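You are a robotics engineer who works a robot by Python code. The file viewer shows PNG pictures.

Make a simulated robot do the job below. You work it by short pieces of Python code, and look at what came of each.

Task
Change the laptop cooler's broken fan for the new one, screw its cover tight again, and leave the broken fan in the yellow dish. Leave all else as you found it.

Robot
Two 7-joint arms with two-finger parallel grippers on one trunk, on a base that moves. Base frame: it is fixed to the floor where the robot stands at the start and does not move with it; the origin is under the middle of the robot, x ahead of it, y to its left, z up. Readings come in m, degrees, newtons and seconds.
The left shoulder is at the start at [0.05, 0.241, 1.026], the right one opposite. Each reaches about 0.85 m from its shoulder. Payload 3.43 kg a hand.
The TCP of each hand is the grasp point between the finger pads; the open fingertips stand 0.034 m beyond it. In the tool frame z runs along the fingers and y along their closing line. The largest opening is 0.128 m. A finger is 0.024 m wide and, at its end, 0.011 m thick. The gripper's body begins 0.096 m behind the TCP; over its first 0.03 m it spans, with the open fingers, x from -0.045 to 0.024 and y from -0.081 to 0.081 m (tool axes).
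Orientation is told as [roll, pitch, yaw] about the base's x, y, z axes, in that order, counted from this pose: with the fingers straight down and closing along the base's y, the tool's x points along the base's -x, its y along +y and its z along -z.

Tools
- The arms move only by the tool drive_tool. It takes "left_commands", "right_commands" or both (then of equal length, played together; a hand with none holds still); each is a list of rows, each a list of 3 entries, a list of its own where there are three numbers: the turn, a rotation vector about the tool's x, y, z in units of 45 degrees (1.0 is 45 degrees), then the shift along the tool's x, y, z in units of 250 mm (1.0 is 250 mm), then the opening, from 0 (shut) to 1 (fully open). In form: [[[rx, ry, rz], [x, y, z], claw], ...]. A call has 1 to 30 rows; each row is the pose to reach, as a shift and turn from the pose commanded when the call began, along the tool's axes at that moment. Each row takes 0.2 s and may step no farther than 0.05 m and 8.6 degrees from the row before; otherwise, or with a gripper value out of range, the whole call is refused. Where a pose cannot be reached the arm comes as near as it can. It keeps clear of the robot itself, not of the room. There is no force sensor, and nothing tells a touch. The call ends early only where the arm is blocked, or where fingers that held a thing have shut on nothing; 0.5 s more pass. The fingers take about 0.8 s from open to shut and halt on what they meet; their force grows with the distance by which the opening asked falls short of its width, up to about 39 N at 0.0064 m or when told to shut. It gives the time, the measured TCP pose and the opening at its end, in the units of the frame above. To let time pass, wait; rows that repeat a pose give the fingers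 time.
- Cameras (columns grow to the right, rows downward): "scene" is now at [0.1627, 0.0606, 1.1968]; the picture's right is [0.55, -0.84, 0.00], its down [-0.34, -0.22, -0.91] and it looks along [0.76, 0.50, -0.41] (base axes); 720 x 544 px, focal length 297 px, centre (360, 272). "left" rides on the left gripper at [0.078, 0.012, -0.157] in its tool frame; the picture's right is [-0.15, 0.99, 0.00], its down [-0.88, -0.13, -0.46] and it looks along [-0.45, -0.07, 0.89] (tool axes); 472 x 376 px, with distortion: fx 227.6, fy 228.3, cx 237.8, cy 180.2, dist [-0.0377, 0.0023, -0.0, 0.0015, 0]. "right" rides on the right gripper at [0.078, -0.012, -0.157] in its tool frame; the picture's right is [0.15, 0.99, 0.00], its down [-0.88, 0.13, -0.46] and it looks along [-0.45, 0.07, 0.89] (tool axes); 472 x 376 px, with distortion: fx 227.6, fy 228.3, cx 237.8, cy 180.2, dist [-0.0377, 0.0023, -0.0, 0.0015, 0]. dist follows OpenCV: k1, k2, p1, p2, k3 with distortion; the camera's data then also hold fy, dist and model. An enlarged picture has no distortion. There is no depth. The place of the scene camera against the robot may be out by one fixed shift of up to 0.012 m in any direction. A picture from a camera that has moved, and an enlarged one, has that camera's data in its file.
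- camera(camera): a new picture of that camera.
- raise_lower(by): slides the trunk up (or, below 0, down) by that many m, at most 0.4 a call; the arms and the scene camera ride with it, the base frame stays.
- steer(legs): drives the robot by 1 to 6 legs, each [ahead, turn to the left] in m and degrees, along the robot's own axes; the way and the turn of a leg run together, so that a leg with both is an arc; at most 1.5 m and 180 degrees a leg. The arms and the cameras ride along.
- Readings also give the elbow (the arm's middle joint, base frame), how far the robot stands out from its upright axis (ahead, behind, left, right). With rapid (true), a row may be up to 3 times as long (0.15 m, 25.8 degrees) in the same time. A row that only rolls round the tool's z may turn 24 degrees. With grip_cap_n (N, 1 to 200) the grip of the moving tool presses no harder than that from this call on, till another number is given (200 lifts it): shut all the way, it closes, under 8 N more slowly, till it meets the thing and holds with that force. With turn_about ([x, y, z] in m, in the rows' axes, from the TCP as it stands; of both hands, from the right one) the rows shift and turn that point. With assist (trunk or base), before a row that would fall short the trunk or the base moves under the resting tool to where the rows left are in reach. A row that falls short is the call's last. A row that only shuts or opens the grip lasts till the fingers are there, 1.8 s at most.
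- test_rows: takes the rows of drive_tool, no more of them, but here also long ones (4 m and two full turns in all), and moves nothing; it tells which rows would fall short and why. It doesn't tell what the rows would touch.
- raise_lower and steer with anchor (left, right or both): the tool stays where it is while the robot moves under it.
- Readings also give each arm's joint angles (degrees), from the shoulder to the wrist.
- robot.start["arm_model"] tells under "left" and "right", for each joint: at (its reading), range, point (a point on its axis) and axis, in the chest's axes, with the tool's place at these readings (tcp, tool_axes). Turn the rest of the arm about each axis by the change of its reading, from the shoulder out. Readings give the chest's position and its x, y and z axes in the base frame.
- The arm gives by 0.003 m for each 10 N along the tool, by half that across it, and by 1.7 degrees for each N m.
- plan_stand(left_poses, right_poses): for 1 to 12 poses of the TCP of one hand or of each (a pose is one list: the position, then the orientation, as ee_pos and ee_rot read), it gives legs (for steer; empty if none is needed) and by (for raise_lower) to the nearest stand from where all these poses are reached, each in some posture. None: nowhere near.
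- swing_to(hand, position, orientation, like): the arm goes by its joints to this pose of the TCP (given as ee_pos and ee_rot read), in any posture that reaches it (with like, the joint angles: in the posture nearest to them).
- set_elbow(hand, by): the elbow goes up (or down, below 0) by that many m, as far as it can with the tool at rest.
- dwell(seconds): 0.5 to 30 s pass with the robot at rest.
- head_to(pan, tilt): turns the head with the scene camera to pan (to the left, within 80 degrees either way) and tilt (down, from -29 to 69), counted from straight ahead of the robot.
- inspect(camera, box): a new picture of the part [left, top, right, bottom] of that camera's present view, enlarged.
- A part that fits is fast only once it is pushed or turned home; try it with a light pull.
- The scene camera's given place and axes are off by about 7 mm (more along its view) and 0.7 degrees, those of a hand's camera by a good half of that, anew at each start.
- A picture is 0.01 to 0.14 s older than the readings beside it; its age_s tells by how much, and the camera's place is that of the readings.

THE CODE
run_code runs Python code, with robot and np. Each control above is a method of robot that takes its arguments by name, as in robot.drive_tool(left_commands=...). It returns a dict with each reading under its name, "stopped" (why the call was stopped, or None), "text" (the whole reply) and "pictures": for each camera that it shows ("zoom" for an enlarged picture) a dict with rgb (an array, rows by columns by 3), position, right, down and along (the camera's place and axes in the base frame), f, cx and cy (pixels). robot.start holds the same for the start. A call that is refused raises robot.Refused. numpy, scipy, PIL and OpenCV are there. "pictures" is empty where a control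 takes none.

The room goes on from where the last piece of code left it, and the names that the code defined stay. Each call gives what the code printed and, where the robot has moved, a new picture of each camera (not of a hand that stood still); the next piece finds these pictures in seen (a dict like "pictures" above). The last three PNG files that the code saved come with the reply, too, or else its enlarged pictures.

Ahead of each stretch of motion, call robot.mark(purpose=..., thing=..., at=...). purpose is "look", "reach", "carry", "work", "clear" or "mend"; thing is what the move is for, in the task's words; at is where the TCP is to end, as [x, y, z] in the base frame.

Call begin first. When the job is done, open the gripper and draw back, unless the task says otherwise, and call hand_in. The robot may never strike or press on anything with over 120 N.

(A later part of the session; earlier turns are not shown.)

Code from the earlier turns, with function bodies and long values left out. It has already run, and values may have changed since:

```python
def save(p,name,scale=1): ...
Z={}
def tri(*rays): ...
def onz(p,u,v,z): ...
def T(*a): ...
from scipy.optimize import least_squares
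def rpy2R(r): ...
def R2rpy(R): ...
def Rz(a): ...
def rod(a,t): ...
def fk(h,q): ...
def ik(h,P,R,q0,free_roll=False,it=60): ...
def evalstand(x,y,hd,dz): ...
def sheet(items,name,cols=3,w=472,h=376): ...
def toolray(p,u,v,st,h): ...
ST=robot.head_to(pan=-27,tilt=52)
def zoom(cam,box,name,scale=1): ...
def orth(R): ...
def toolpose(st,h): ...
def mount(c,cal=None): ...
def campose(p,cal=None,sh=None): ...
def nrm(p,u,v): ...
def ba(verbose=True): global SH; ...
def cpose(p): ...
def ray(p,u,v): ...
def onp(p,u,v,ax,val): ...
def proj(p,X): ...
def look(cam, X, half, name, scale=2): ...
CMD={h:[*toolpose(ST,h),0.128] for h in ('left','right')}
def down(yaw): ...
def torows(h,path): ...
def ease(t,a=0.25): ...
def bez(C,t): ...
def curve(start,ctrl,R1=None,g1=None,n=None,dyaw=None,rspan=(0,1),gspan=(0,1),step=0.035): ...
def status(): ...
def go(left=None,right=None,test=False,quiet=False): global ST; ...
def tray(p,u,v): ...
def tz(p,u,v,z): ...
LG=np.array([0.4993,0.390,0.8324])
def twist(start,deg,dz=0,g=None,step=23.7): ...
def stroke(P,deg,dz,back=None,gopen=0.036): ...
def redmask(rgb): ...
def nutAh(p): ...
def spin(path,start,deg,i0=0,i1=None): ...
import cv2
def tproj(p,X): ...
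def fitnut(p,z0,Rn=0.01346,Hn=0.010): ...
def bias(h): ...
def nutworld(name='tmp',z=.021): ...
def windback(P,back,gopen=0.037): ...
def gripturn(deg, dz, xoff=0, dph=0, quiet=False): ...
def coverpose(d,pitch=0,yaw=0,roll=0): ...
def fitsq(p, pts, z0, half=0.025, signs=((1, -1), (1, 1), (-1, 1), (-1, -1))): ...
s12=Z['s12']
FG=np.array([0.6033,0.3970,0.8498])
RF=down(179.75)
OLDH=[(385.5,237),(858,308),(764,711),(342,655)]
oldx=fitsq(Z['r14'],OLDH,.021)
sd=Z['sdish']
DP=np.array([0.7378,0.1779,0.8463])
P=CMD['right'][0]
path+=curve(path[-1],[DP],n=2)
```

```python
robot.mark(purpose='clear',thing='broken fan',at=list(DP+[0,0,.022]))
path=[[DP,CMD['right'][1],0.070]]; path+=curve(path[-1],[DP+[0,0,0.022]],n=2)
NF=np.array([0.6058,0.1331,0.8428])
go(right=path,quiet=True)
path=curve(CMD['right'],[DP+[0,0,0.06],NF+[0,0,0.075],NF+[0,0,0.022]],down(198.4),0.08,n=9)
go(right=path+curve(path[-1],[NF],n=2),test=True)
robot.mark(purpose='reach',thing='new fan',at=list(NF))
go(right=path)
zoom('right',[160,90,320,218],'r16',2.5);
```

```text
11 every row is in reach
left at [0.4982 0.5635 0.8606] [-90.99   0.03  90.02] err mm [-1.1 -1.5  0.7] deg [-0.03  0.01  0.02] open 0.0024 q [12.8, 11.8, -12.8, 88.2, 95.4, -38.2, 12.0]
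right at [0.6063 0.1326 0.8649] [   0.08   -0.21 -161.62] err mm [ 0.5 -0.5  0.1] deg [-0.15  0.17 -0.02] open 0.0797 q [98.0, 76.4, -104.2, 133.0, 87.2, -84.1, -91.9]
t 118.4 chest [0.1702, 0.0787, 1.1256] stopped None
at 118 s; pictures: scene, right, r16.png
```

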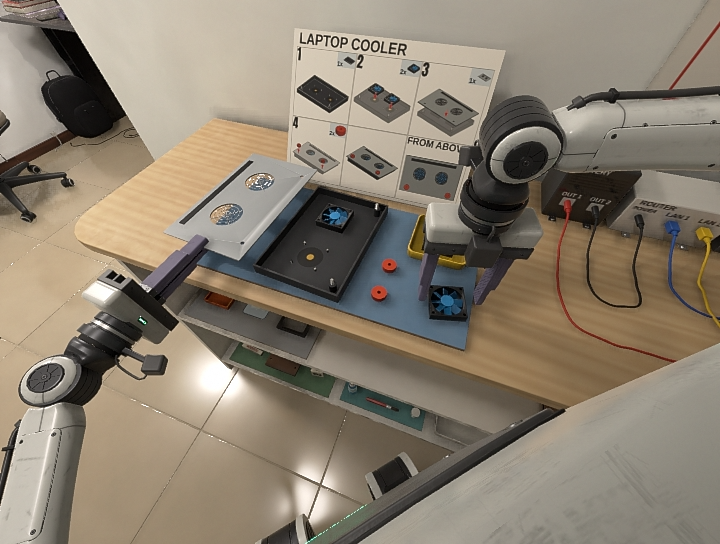

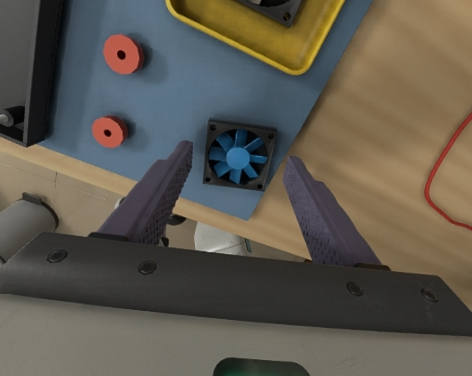

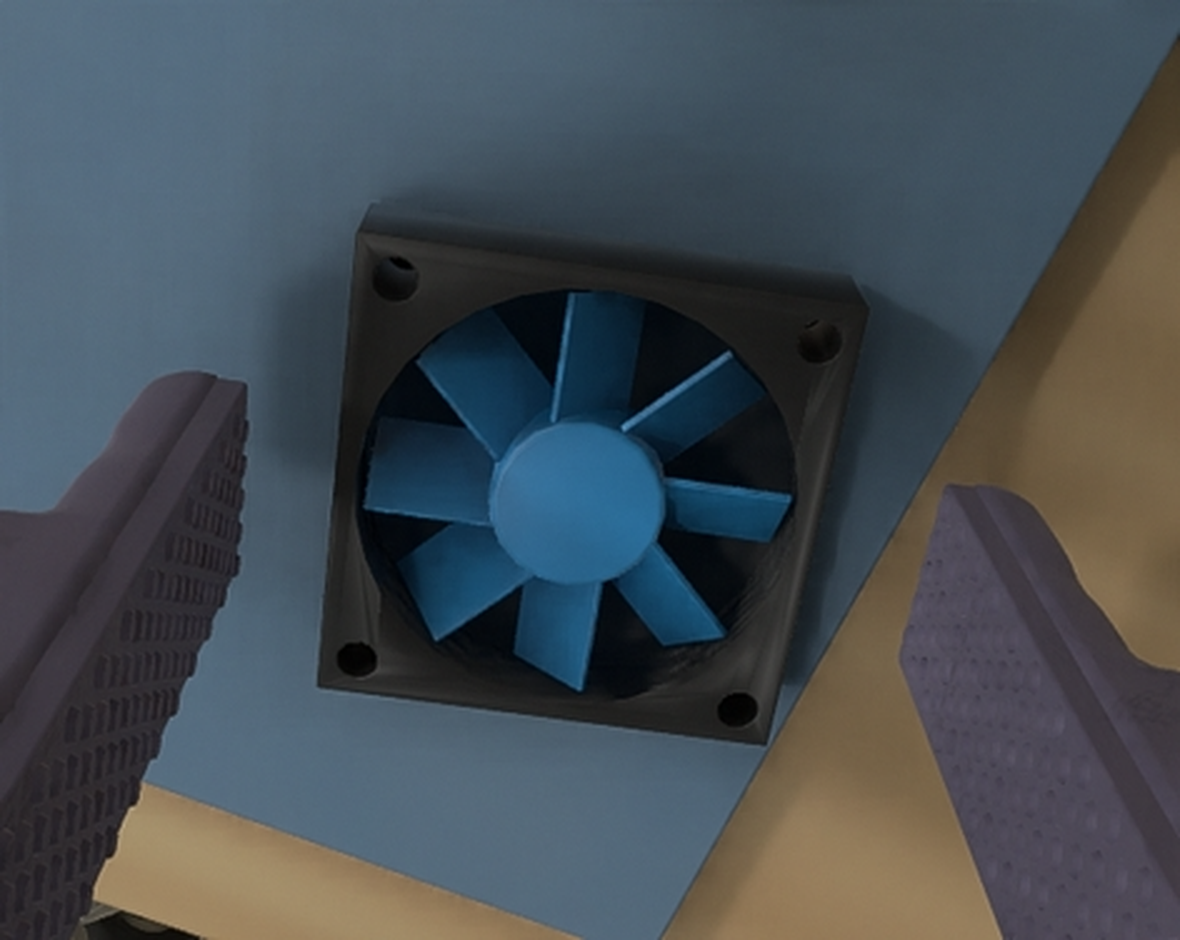

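```python
x=fitsq(Z['r16'],[(395.5,278),(820,341),(737,709),(356.5,659)],.043)
P,R,_=CMD['right']; tgt=P+R@(x[:3]-oldx[:3]); print(tgt)
assert abs(tgt[2]-0.8435)<0.002 and np.linalg.norm(tgt[:2]-NF[:2])<0.003
R1=Rz(-(x[3]-oldx[3])*1000)@R
path=curve(CMD['right'],[tgt+[0,0,.01],tgt],R1,n=3); path+=[[tgt,R1,0.08],[tgt,R1,0.0]]
go(right=path)
zoom('right',[160,100,320,228],'r17',2.5);
```

```text
tool [-0.0011 -0.0009  0.0427] rot 0.0 res 0.19 world [0.6049 0.1329 0.8222] yaw -161.62
[0.6034 0.1331 0.8428]
left at [0.4981 0.5635 0.8607] [-90.99  -0.01  90.02] err mm [-1.2 -1.5  0.8] deg [0.01 0.01 0.02] open 0.0024 q [12.8, 11.8, -12.8, 88.2, 95.4, -38.2, 12.0]
right at [0.6037 0.1327 0.8426] [   0.06    0.21 -161.68] err mm [ 0.3 -0.5 -0.3] deg [ 0.01 -0.21 -0.16] open 0.059 q [94.6, 75.7, -105.8, 133.2, 82.8, -81.0, -90.5]
t 120.5 chest [0.1701, 0.0787, 1.1256] stopped None
at 121 s; pictures: scene, right, r17.png
```

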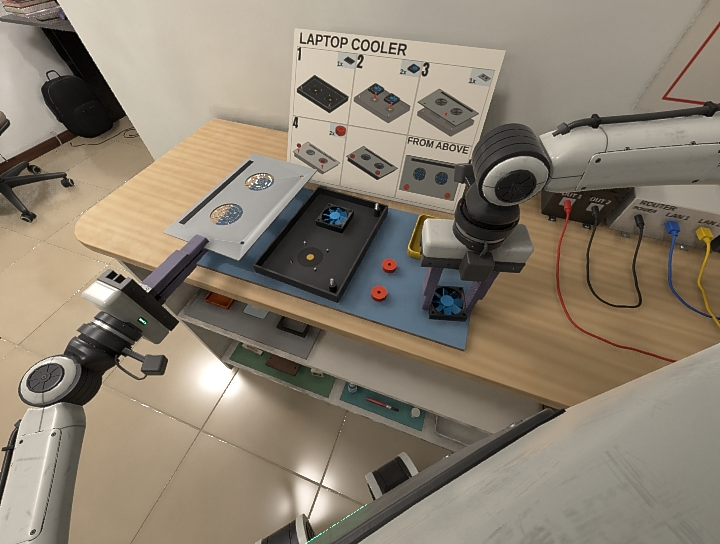

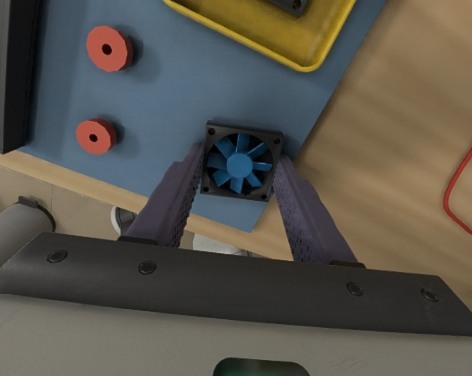

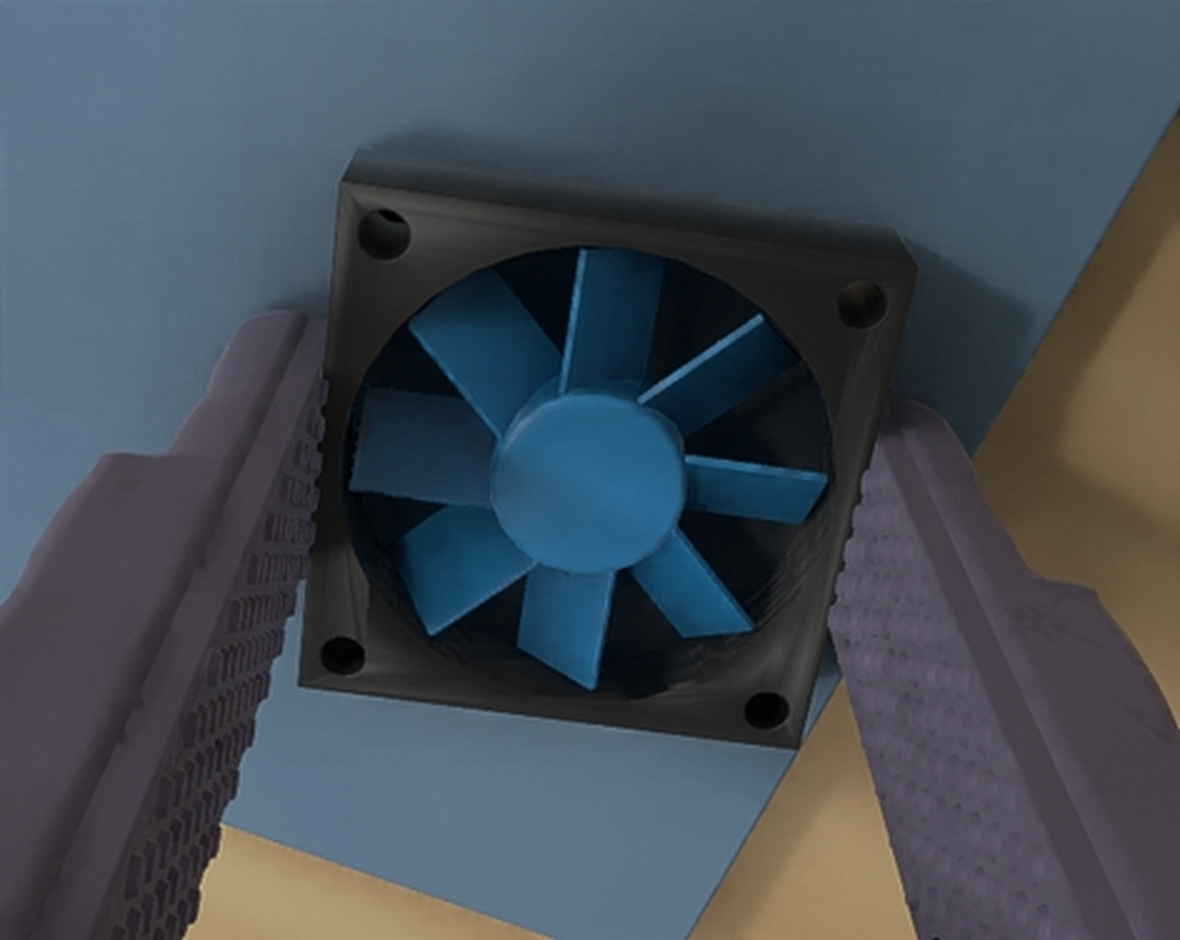

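```python
newx=fitsq(Z['r17'],[(384.5,233.5),(862,305),(766,710),(342.5,654.5)],.021)
FN=FG-RF@(newx[:3]-oldx[:3]); print(FN)
P=CMD['right'][0]
path=curve(CMD['right'],[P+[0,0,0.06],P+[0,0,0.08],FN+[0,0,0.09],FN+[0,0,0.07],FN+[0,0,0.0125]],RF,n=15,rspan=(.1,.8))
robot.mark(purpose='carry',thing='new fan',at=list(FN))
go(right=path)
zoom('right',[160,100,320,228],'r18',2.5); zoom('scene',[265,222,355,290],'s18',1.6); zoom('right',[190,0,330,111],'r18f',2.5);
```

```text
tool [ 0.0018 -0.      0.0198] rot 0.03 res 0.16 world [0.6055 0.1333 0.8228] yaw -161.71
[0.6026 0.397  0.8488]
left at [0.4977 0.5646 0.8606] [-90.99  -0.06  90.03] err mm [-1.6 -0.4  0.7] deg [0.06 0.01 0.03] open 0.0024 q [12.9, 11.9, -12.8, 88.3, 95.3, -38.2, 12.2]
right at [0.6013 0.3965 0.8617] [  0.01  -0.   179.81] err mm [-1.4 -0.6  0.4] deg [-0.01  0.    0.06] open 0.059 q [94.1, 26.2, -101.0, 82.5, 94.9, -81.4, -74.2]
t 124.0 chest [0.1696, 0.0796, 1.1243] stopped None
at 124 s; pictures: scene, right, r18.png, s18.png, r18f.png
```

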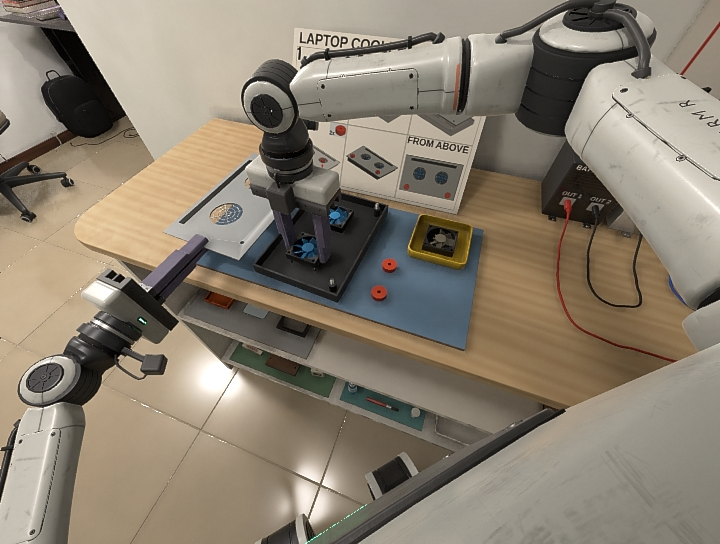

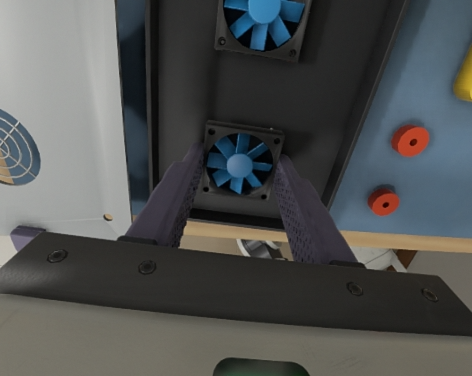

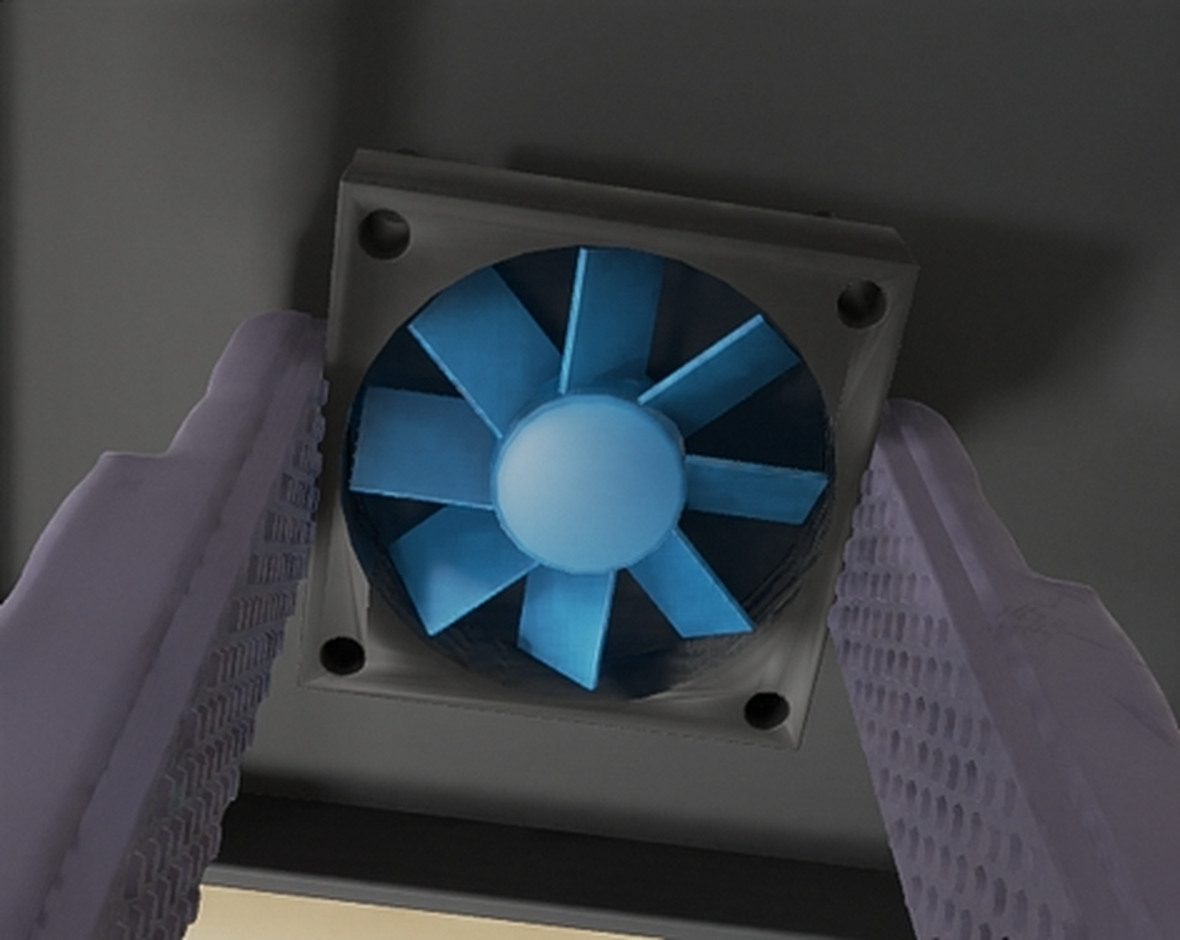

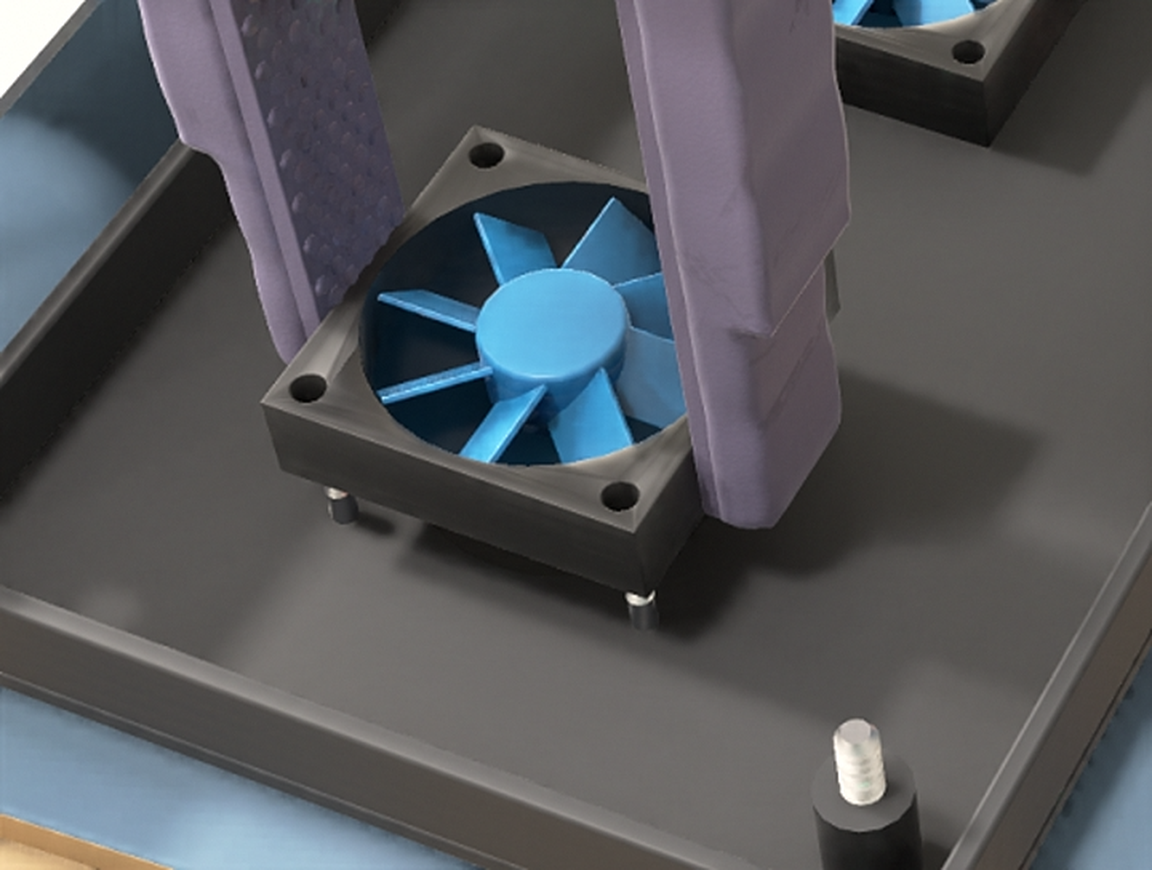

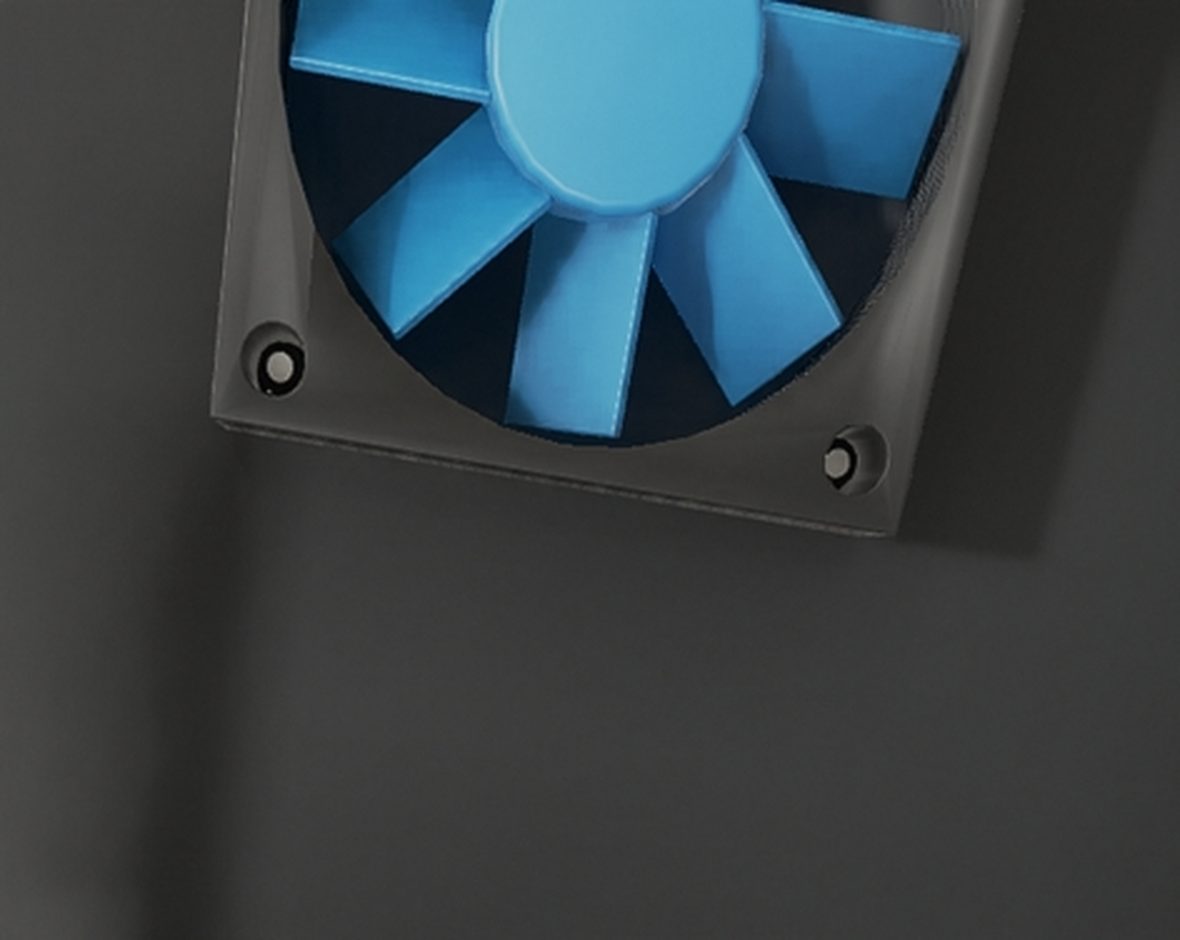

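```python
def two(p,a,b):
    f=lambda z:np.linalg.norm(tz(p,*a,z[0])-tz(p,*b,z[0]))-0.05
    z=least_squares(f,[.033],x_scale=1e-3,gtol=1e-14).x[0]; A,B=tz(p,*a,z),tz(p,*b,z); d=(B-A)/.05
    c=(A+B)/2+0.085*np.array([-d[1],d[0],0]); return c,np.degrees(np.arctan2(-d[0],d[1]))
print('seat in tool, old',two(Z['r14f'],(272.5,369),(859,470)),oldx)
print('seat in tool, new',two(Z['r18f'],(273,359),(855,460)),newx)
for r_,s_,hr,hs,stud in [('r14','s14',[(385.5,237),(764,711),(342,655)],[(490,170),(621,511),(312,403)],(857,735)),('r18','s18',[(384.5,233.5),(766,710),(342.5,654.5)],[(486,155),(619.5,496),(308,388)],(856,731))]:
    X=np.array([T((Z[r_],*a),(Z[s_],*b))[0] for a,b in zip(hr,hs)]); print(r_,(X[0]+X[1])/2,'stud',onz(Z[s_],*stud,.845))
X=np.array([onz(Z['s15'],u,v,.8205) for u,v in [(507.5,249),(798,345),(639,586),(336.5,481)]]); print('pins',X,X.mean(0),'stud',onz(Z['s15'],856,728,.845))
```

```text
seat in tool, old (array([ 0.0013, -0.0002,  0.0319]), np.float64(-0.1618040897844774)) [ 0.0011 -0.0001  0.0208  0.0001]
seat in tool, new (array([ 0.0021, -0.0005,  0.0336]), np.float64(-0.11517696071370769)) [ 0.0018 -0.      0.0198  0.    ]
r14 [0.6038 0.3969 0.8382] stud [0.5528 0.3223 0.845 ]
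r18 [0.6029 0.3965 0.8417] stud [0.5528 0.3224 0.845 ]
pins [[0.6281 0.4214 0.8205]
 [0.6281 0.3716 0.8205]
 [0.5782 0.3716 0.8205]
 [0.5781 0.4215 0.8205]] [0.6031 0.3966 0.8205] stud [0.5529 0.3224 0.845 ]
at 124 s; pictures: none, as the robot has not moved
```

```python
P=CMD['right'][0]+[0.0003,0.0003,0]
path=[[P-[0,0,d],RF,0.0] for d in (0.002,0.0045,0.007,0.0095,0.012)]
robot.mark(purpose='work',thing='new fan (press onto its pins)',at=list(P-[0,0,.0175]))
go(right=path)
if abs(toolpose(ST,'right')[0][2]-CMD['right'][0][2])<0.0018:
    go(right=[[P-[0,0,d],RF,0.0] for d in (0.0145,0.0165,0.018)])
zoom('right',[160,100,320,228],'r19',2.5); zoom('scene',[265,222,355,290],'s19',1.6); zoom('right',[190,0,330,111],'r19f',2.5);
```

```text
left at [0.4976 0.5645 0.8606] [-90.99  -0.06  90.03] err mm [-1.7 -0.5  0.7] deg [0.06 0.01 0.03] open 0.0024 q [12.9, 11.9, -12.8, 88.3, 95.3, -38.2, 12.2]
right at [0.6024 0.3973 0.8486] [  0.14  -0.02 179.89] err mm [-0.6 -0.  -0.7] deg [-0.14  0.02  0.14] open 0.059 q [92.7, 25.8, -101.4, 81.7, 94.0, -80.4, -74.6]
t 125.4 chest [0.1695, 0.0795, 1.1243] stopped None
left at [0.4983 0.5636 0.8618] [-91.06  -0.04  90.01] err mm [-1.  -1.4  1.8] deg [ 0.04 -0.06  0.01] open 0.0024 q [12.9, 11.8, -12.8, 88.3, 95.3, -38.2, 12.2]
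right at [0.6036 0.397  0.8478] [  0.1    0.17 179.76] err mm [ 0.7 -0.3  4.6] deg [-0.1  -0.17  0.01] open 0.059 q [92.5, 25.8, -101.4, 81.6, 93.7, -80.3, -74.5]
t 126.2 chest [0.1701, 0.0787, 1.1249] stopped None
at 126 s; pictures: scene, right, r19.png, s19.png, r19f.png
```

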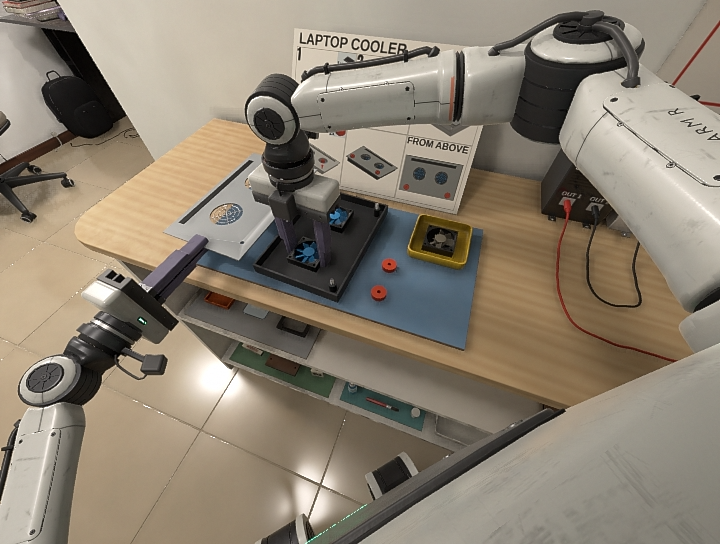

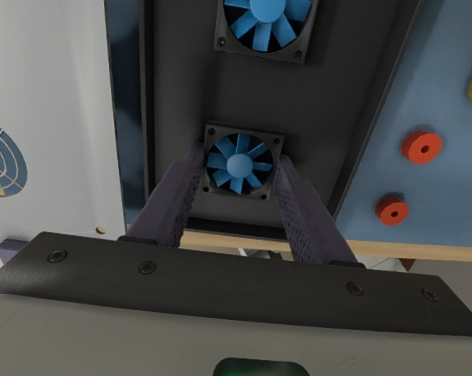

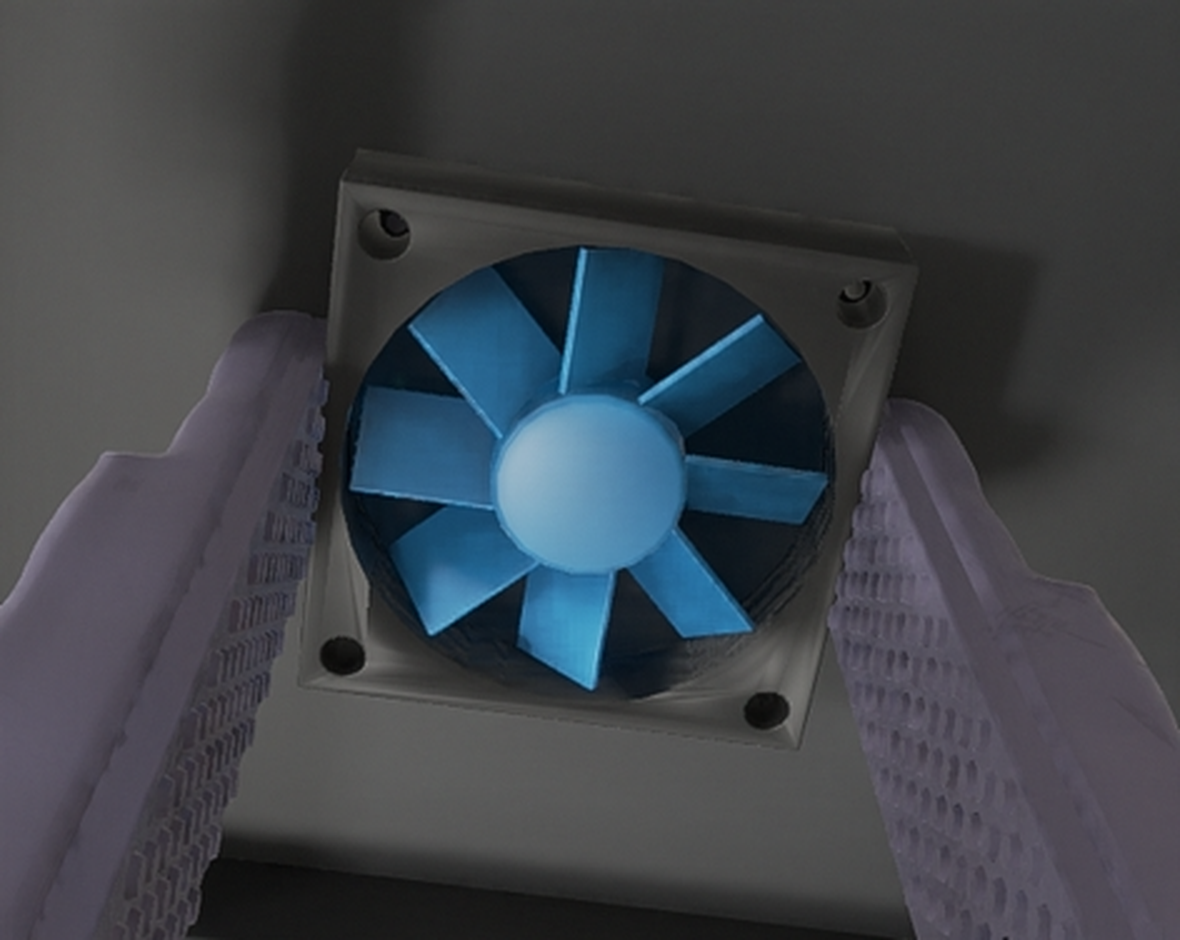

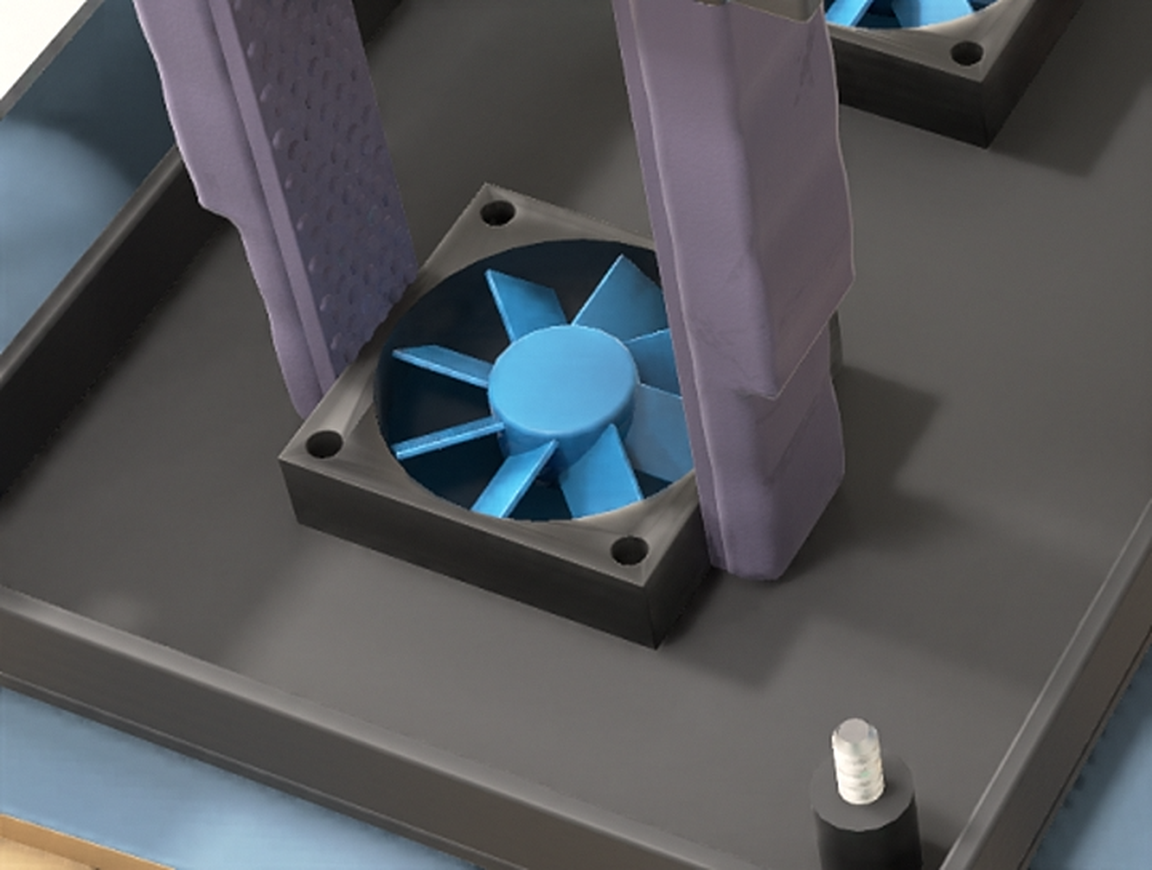

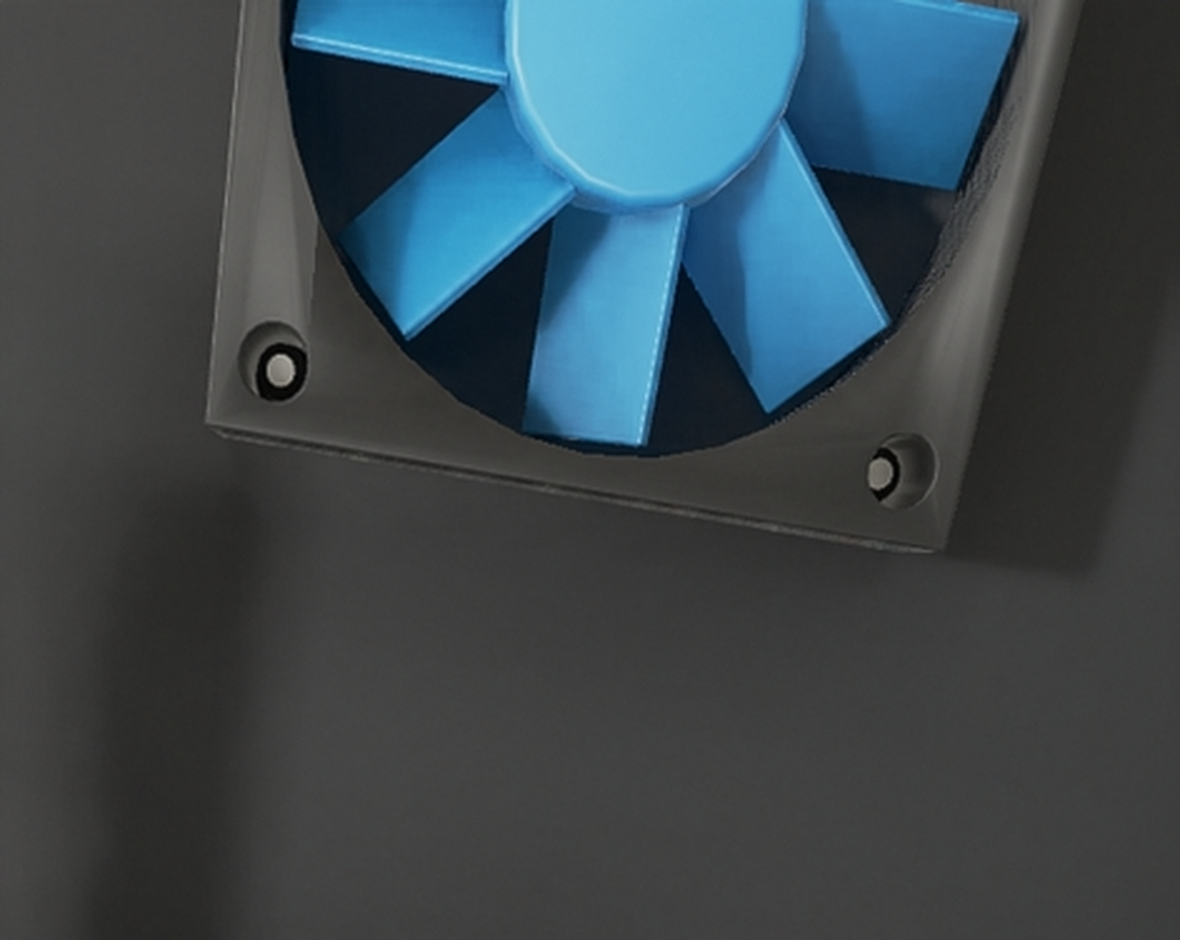

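```python
def shift(pa,pb,u,v,h=14,s=12):
    sc=pa.get('scale',1); u=int(round(u/sc));v=int(round(v/sc))
    A=cv2.cvtColor(pa['rgb'],cv2.COLOR_RGB2GRAY).astype(np.float32);B=cv2.cvtColor(pb['rgb'],cv2.COLOR_RGB2GRAY).astype(np.float32)
    m=cv2.matchTemplate(B[v-h-s:v+h+s+1,u-h-s:u+h+s+1],A[v-h:v+h+1,u-h:u+h+1],cv2.TM_CCOEFF_NORMED)
    j,i=np.unravel_index(m.argmax(),m.shape); f=lambda a,b,c:(a-c)/(2*(a-2*b+c))
    if 0<i<2*s and 0<j<2*s: return np.array([i-s+f(*m[j,i-1:i+2]),j-s+f(*m[j-1:j+2,i]),m.max()])
    return np.array([i-s,j-s,m.max()])
for n,uv in [('hole',(497,213)),('hole',(324,443)),('hole',(629,550)),('far fan hole',(966,53)),('stud',(855,735))]: print(n,shift(Z['s19'],Z['s13'],*uv))
print('base moved on pulling old?',shift(Z['s13'],Z['s14'],857,735),shift(Z['s13'],Z['s14'],966,53))
print(two(Z['r19f'],(273,362),(902,471)))
```

```text
hole [1.4589 2.4324 0.9688]
hole [0.453  2.2549 0.9854]
hole [0.1158 3.2908 0.9841]
far fan hole [1.0279 1.4301 0.9768]
stud [1.1901 2.2106 0.9788]
base moved on pulling old? [ 0.1732 -0.0287  0.9833] [-0.0246 -0.0142  0.9981]
(array([0.001 , 0.0006, 0.0197]), np.float64(-0.12190100627018799))
at 126 s; pictures: none, as the robot has not moved
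```

```python
P=CMD['right'][0]+[0,0,0.0035]
robot.mark(purpose='clear',thing='new fan',at=list(P+[0,0,.025]))
path=[[P,RF,0.0],[P,RF,0.08]]; path+=curve(path[-1],[P+[0,0,0.025]],n=2)
go(right=path,quiet=True)
W=np.array([0.62,0.277,0.925])
pr=curve(CMD['right'],[P+[0,0,0.08],[0.612,0.34,0.93],W],down(197),n=9)
hov=coverpose([0,-0.0006,0.02],0.5)
pl=[list(CMD['left'])]*3+curve(CMD['left'],[hov[0]+[0,0.02,0.008],hov[0]],hov[1],n=12,rspan=(.6,1))
robot.mark(purpose='carry',thing='cover',at=list(LG))
go(pl,pr)
zoom('scene',[355,178,401,213],'s20B',1.3); zoom('scene',[308,260,354,295],'s20A',1.3); zoom('right',[0,0,300,240],'r20',3)
zoom('scene',[235,175,405,305],'s20',2);zoom('left',[200,55,279,118],'l20n',2)
sheet([Z[k] for k in ('s11A','s11B','s20A','s20B')],'a.png',2,720,544)
```

```text
left at [0.4989 0.3876 0.8513] [-90.55   0.    89.76] err mm [-0.4 -1.8 -0.8] deg [-0.   -0.05 -0.24] open 0.0024 q [-7.0, 5.5, -26.1, 109.1, 70.3, -25.2, 23.8]
right at [0.6207 0.2781 0.9252] [   0.18   -0.19 -162.97] err mm [0.7 1.1 0.2] deg [-0.23  0.13  0.03] open 0.0798 q [101.2, 48.4, -97.3, 106.8, 97.6, -89.1, -89.3]
t 131.1 chest [0.1698, 0.0793, 1.124] stopped None
at 131 s; pictures: scene, right, left, s20.png, l20n.png, a.png
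```

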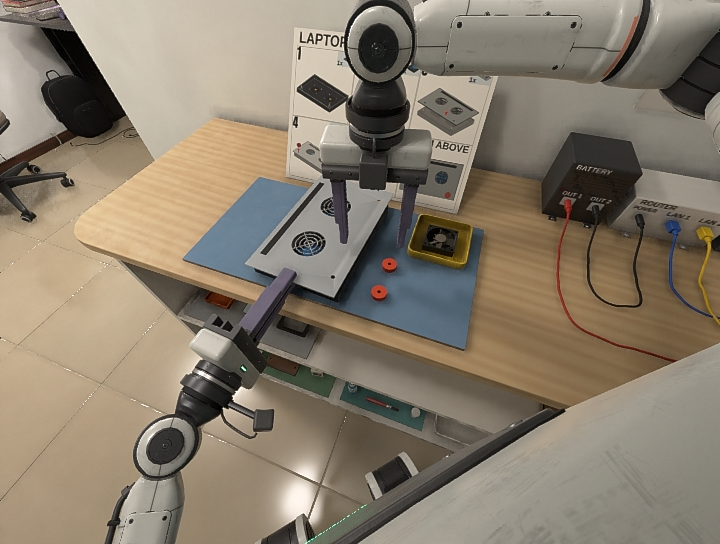

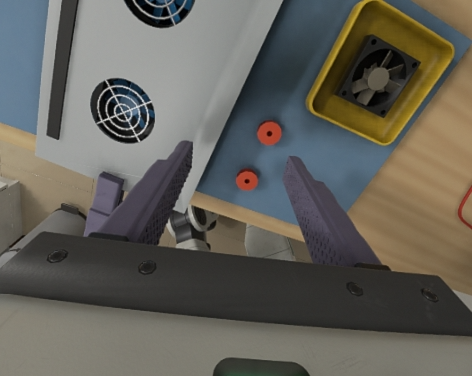

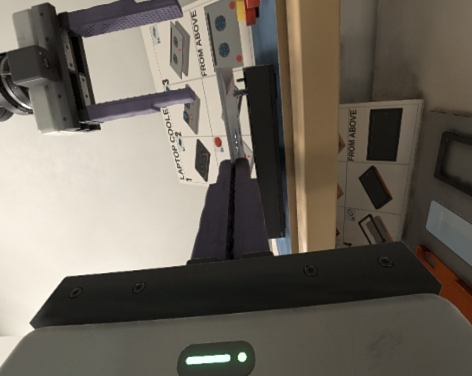

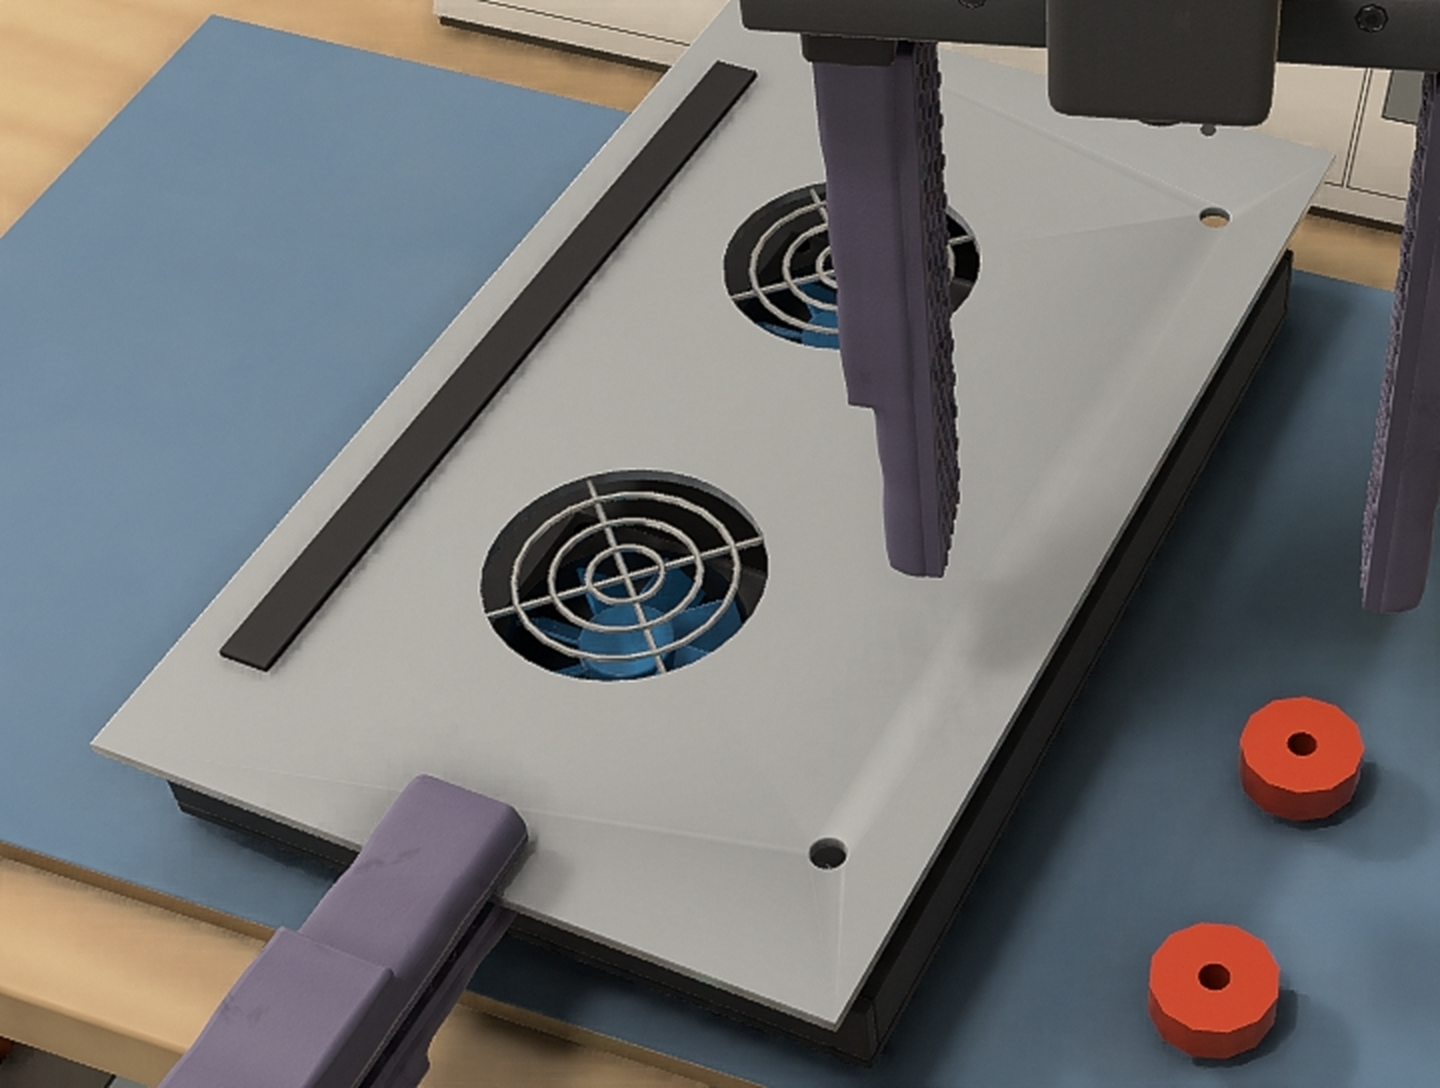

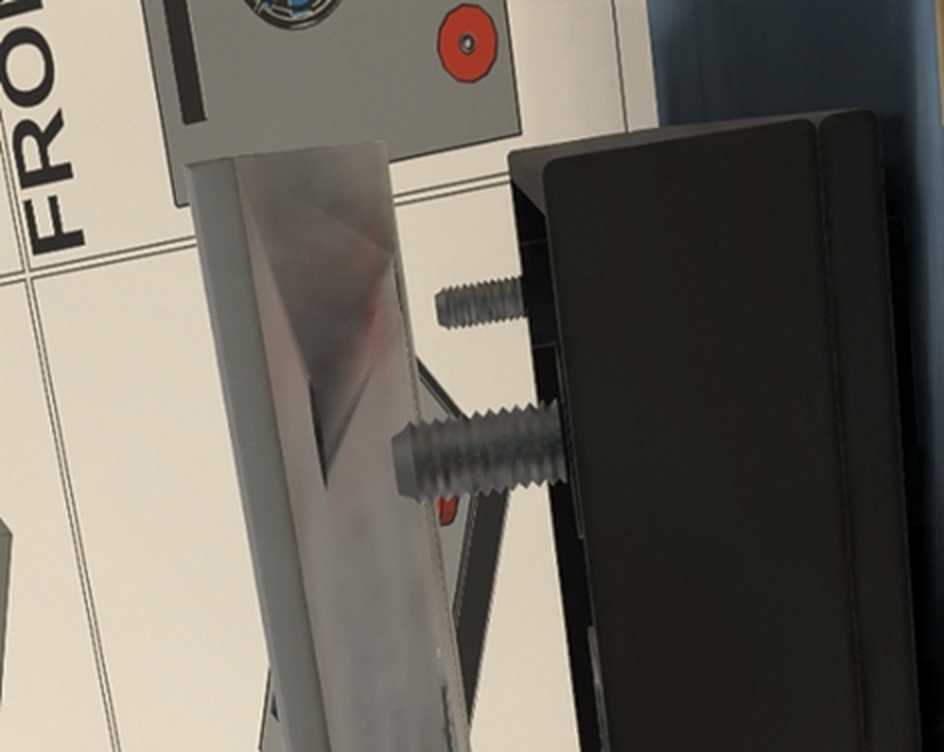

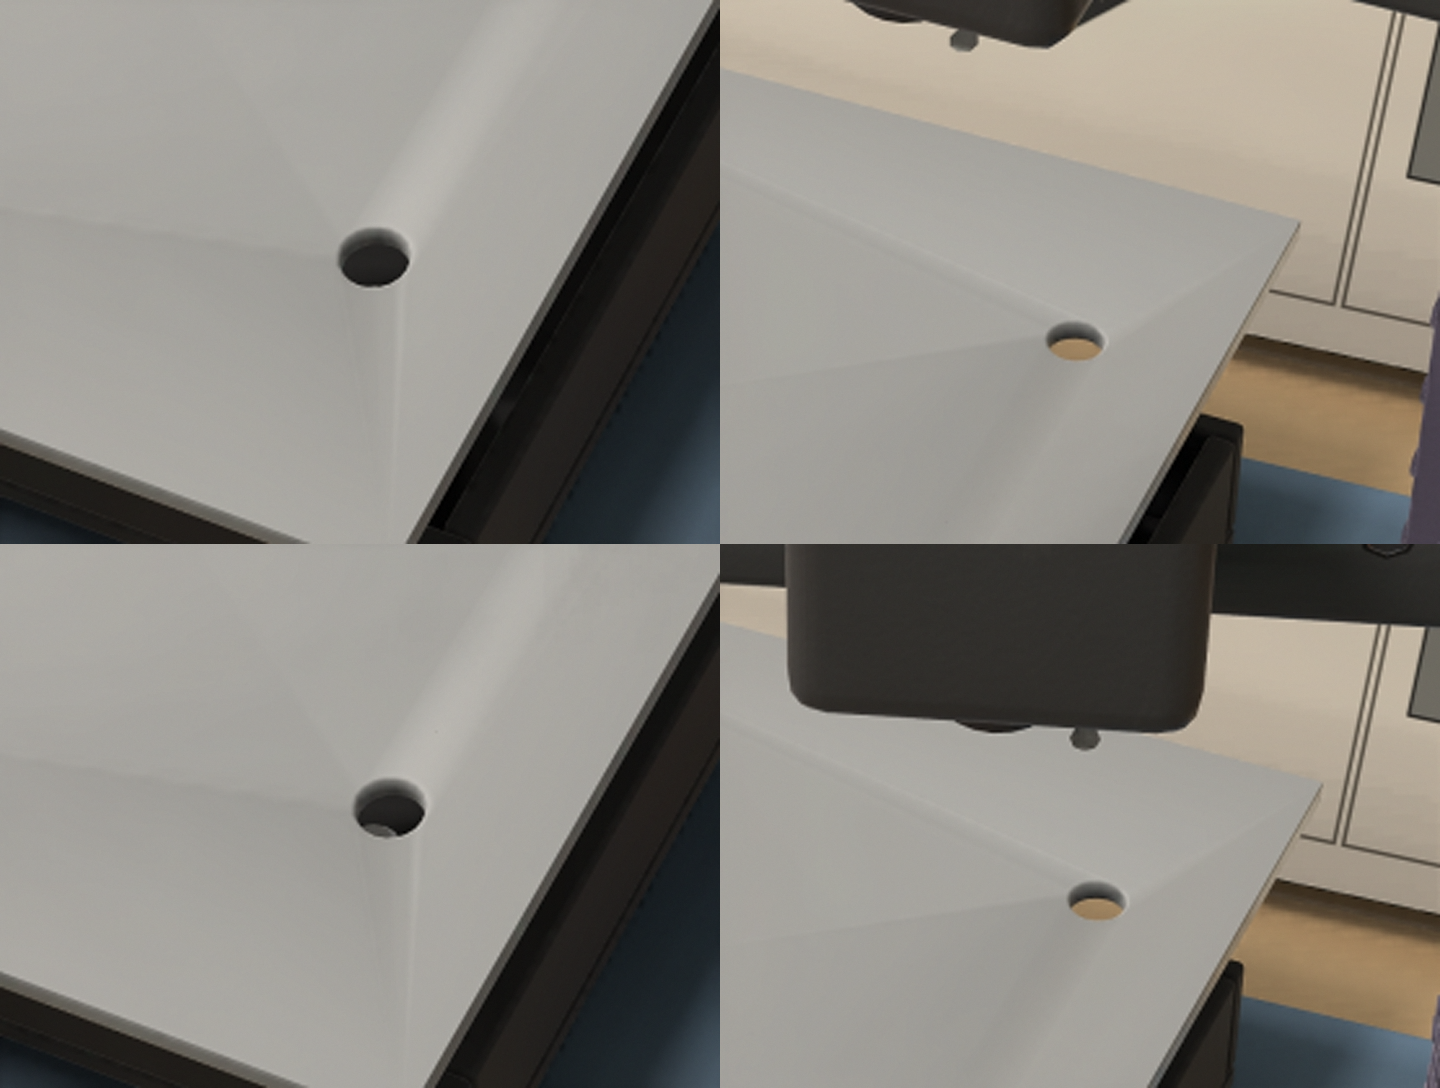

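```python
p=Z['l20n']
e0=tz(p,188,164,.0195); e1=tz(p,385,141,.2995); print('edge',e0,e1,tz(p,234,157,.0195))
refA=tz(Z['l8n'],379,462,.0535); print('stud A when clamped',refA)
ed=lambda z:e0[0]+(e1[0]-e0[0])*(z-.0195)/.28
off=ed(.0535)-refA[0]; print('off',off); holeA=refA[0]; holeB=ed(.2635)-off
for n,a,b in [('l11n',(396,435),(447,284)),('l20n',(396,466),(436,309))]:
    A=tz(Z[n],*a,.0535);B=tz(Z[n],*b,.2635); print(n,A,B,'need dy mm',(holeA-A[0])*1000,(holeB-B[0])*1000)
# along x, from the head camera
zA=.845+tz(p,396,466,.0535)[1]+.00125; zB=.845+tz(p,436,309,.2635)[1]-(e1[1]*.87)+.0025
print(zA,zB)
for s_,ref,hA,hB,z in [(Z['s20'],(1214,976.5),(828,853.5),(1214.5,217),(zA,zB)),(s12,(1214,980),(820,872),(1198,241),(.845,.845))]:
    r_=onz(s_,*ref,.8215); print(onz(s_,*hA,z[0])-r_,onz(s_,*hB,z[1])-r_)
```

```text
edge [ 0.0866 -0.0013  0.0195] [0.0857 0.0051 0.2995] [0.0866 0.0015 0.0195]
stud A when clamped [ 0.0677 -0.0115  0.0535]
off 0.01883992250339611
l11n [0.0667 0.0076 0.0535] [0.0662 0.0118 0.2635] need dy mm 0.9443596480850497 0.7441328852710455
l20n [0.0646 0.0073 0.0535] [0.0632 0.0097 0.2635] need dy mm 3.0784098427088096 3.7870668733049757
0.8535303394187724 0.8527680024461063
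[-0.0231  0.074   0.032 ] [0.1868 0.0731 0.0313]
[-0.0217  0.0774  0.0235] [0.1871 0.0771 0.0235]
at 131 s; pictures: none, as the robot has not moved
```

```python
cd=np.array([0.001,0.0024,0.0168]); cy=0.19
t=coverpose(cd,0.5,cy)
go(left=curve(CMD['left'],[t[0]],t[1],n=3))
p=zoom('left',[200,55,279,118],'l21n',2); zoom('scene',[355,178,401,213],'s21B',1.3); zoom('scene',[308,260,354,295],'s21A',1.3);
```

```text
left at [0.4996 0.3909 0.8481] [-90.61  -0.12  90.21] err mm [-0.7 -1.4 -0.8] deg [ 0.13 -0.11  0.02] open 0.0024 q [-6.8, 5.8, -26.2, 108.3, 71.8, -24.3, 22.3]
right at [0.6207 0.2782 0.9252] [   0.19   -0.19 -163.03] err mm [0.7 1.2 0.2] deg [-0.23  0.13 -0.03] open 0.0798 q [101.2, 48.4, -97.3, 106.8, 97.6, -89.1, -89.2]
t 132.0 chest [0.1698, 0.0794, 1.124] stopped None
at 132 s; pictures: scene, left, l21n.png, s21B.png, s21A.png
```

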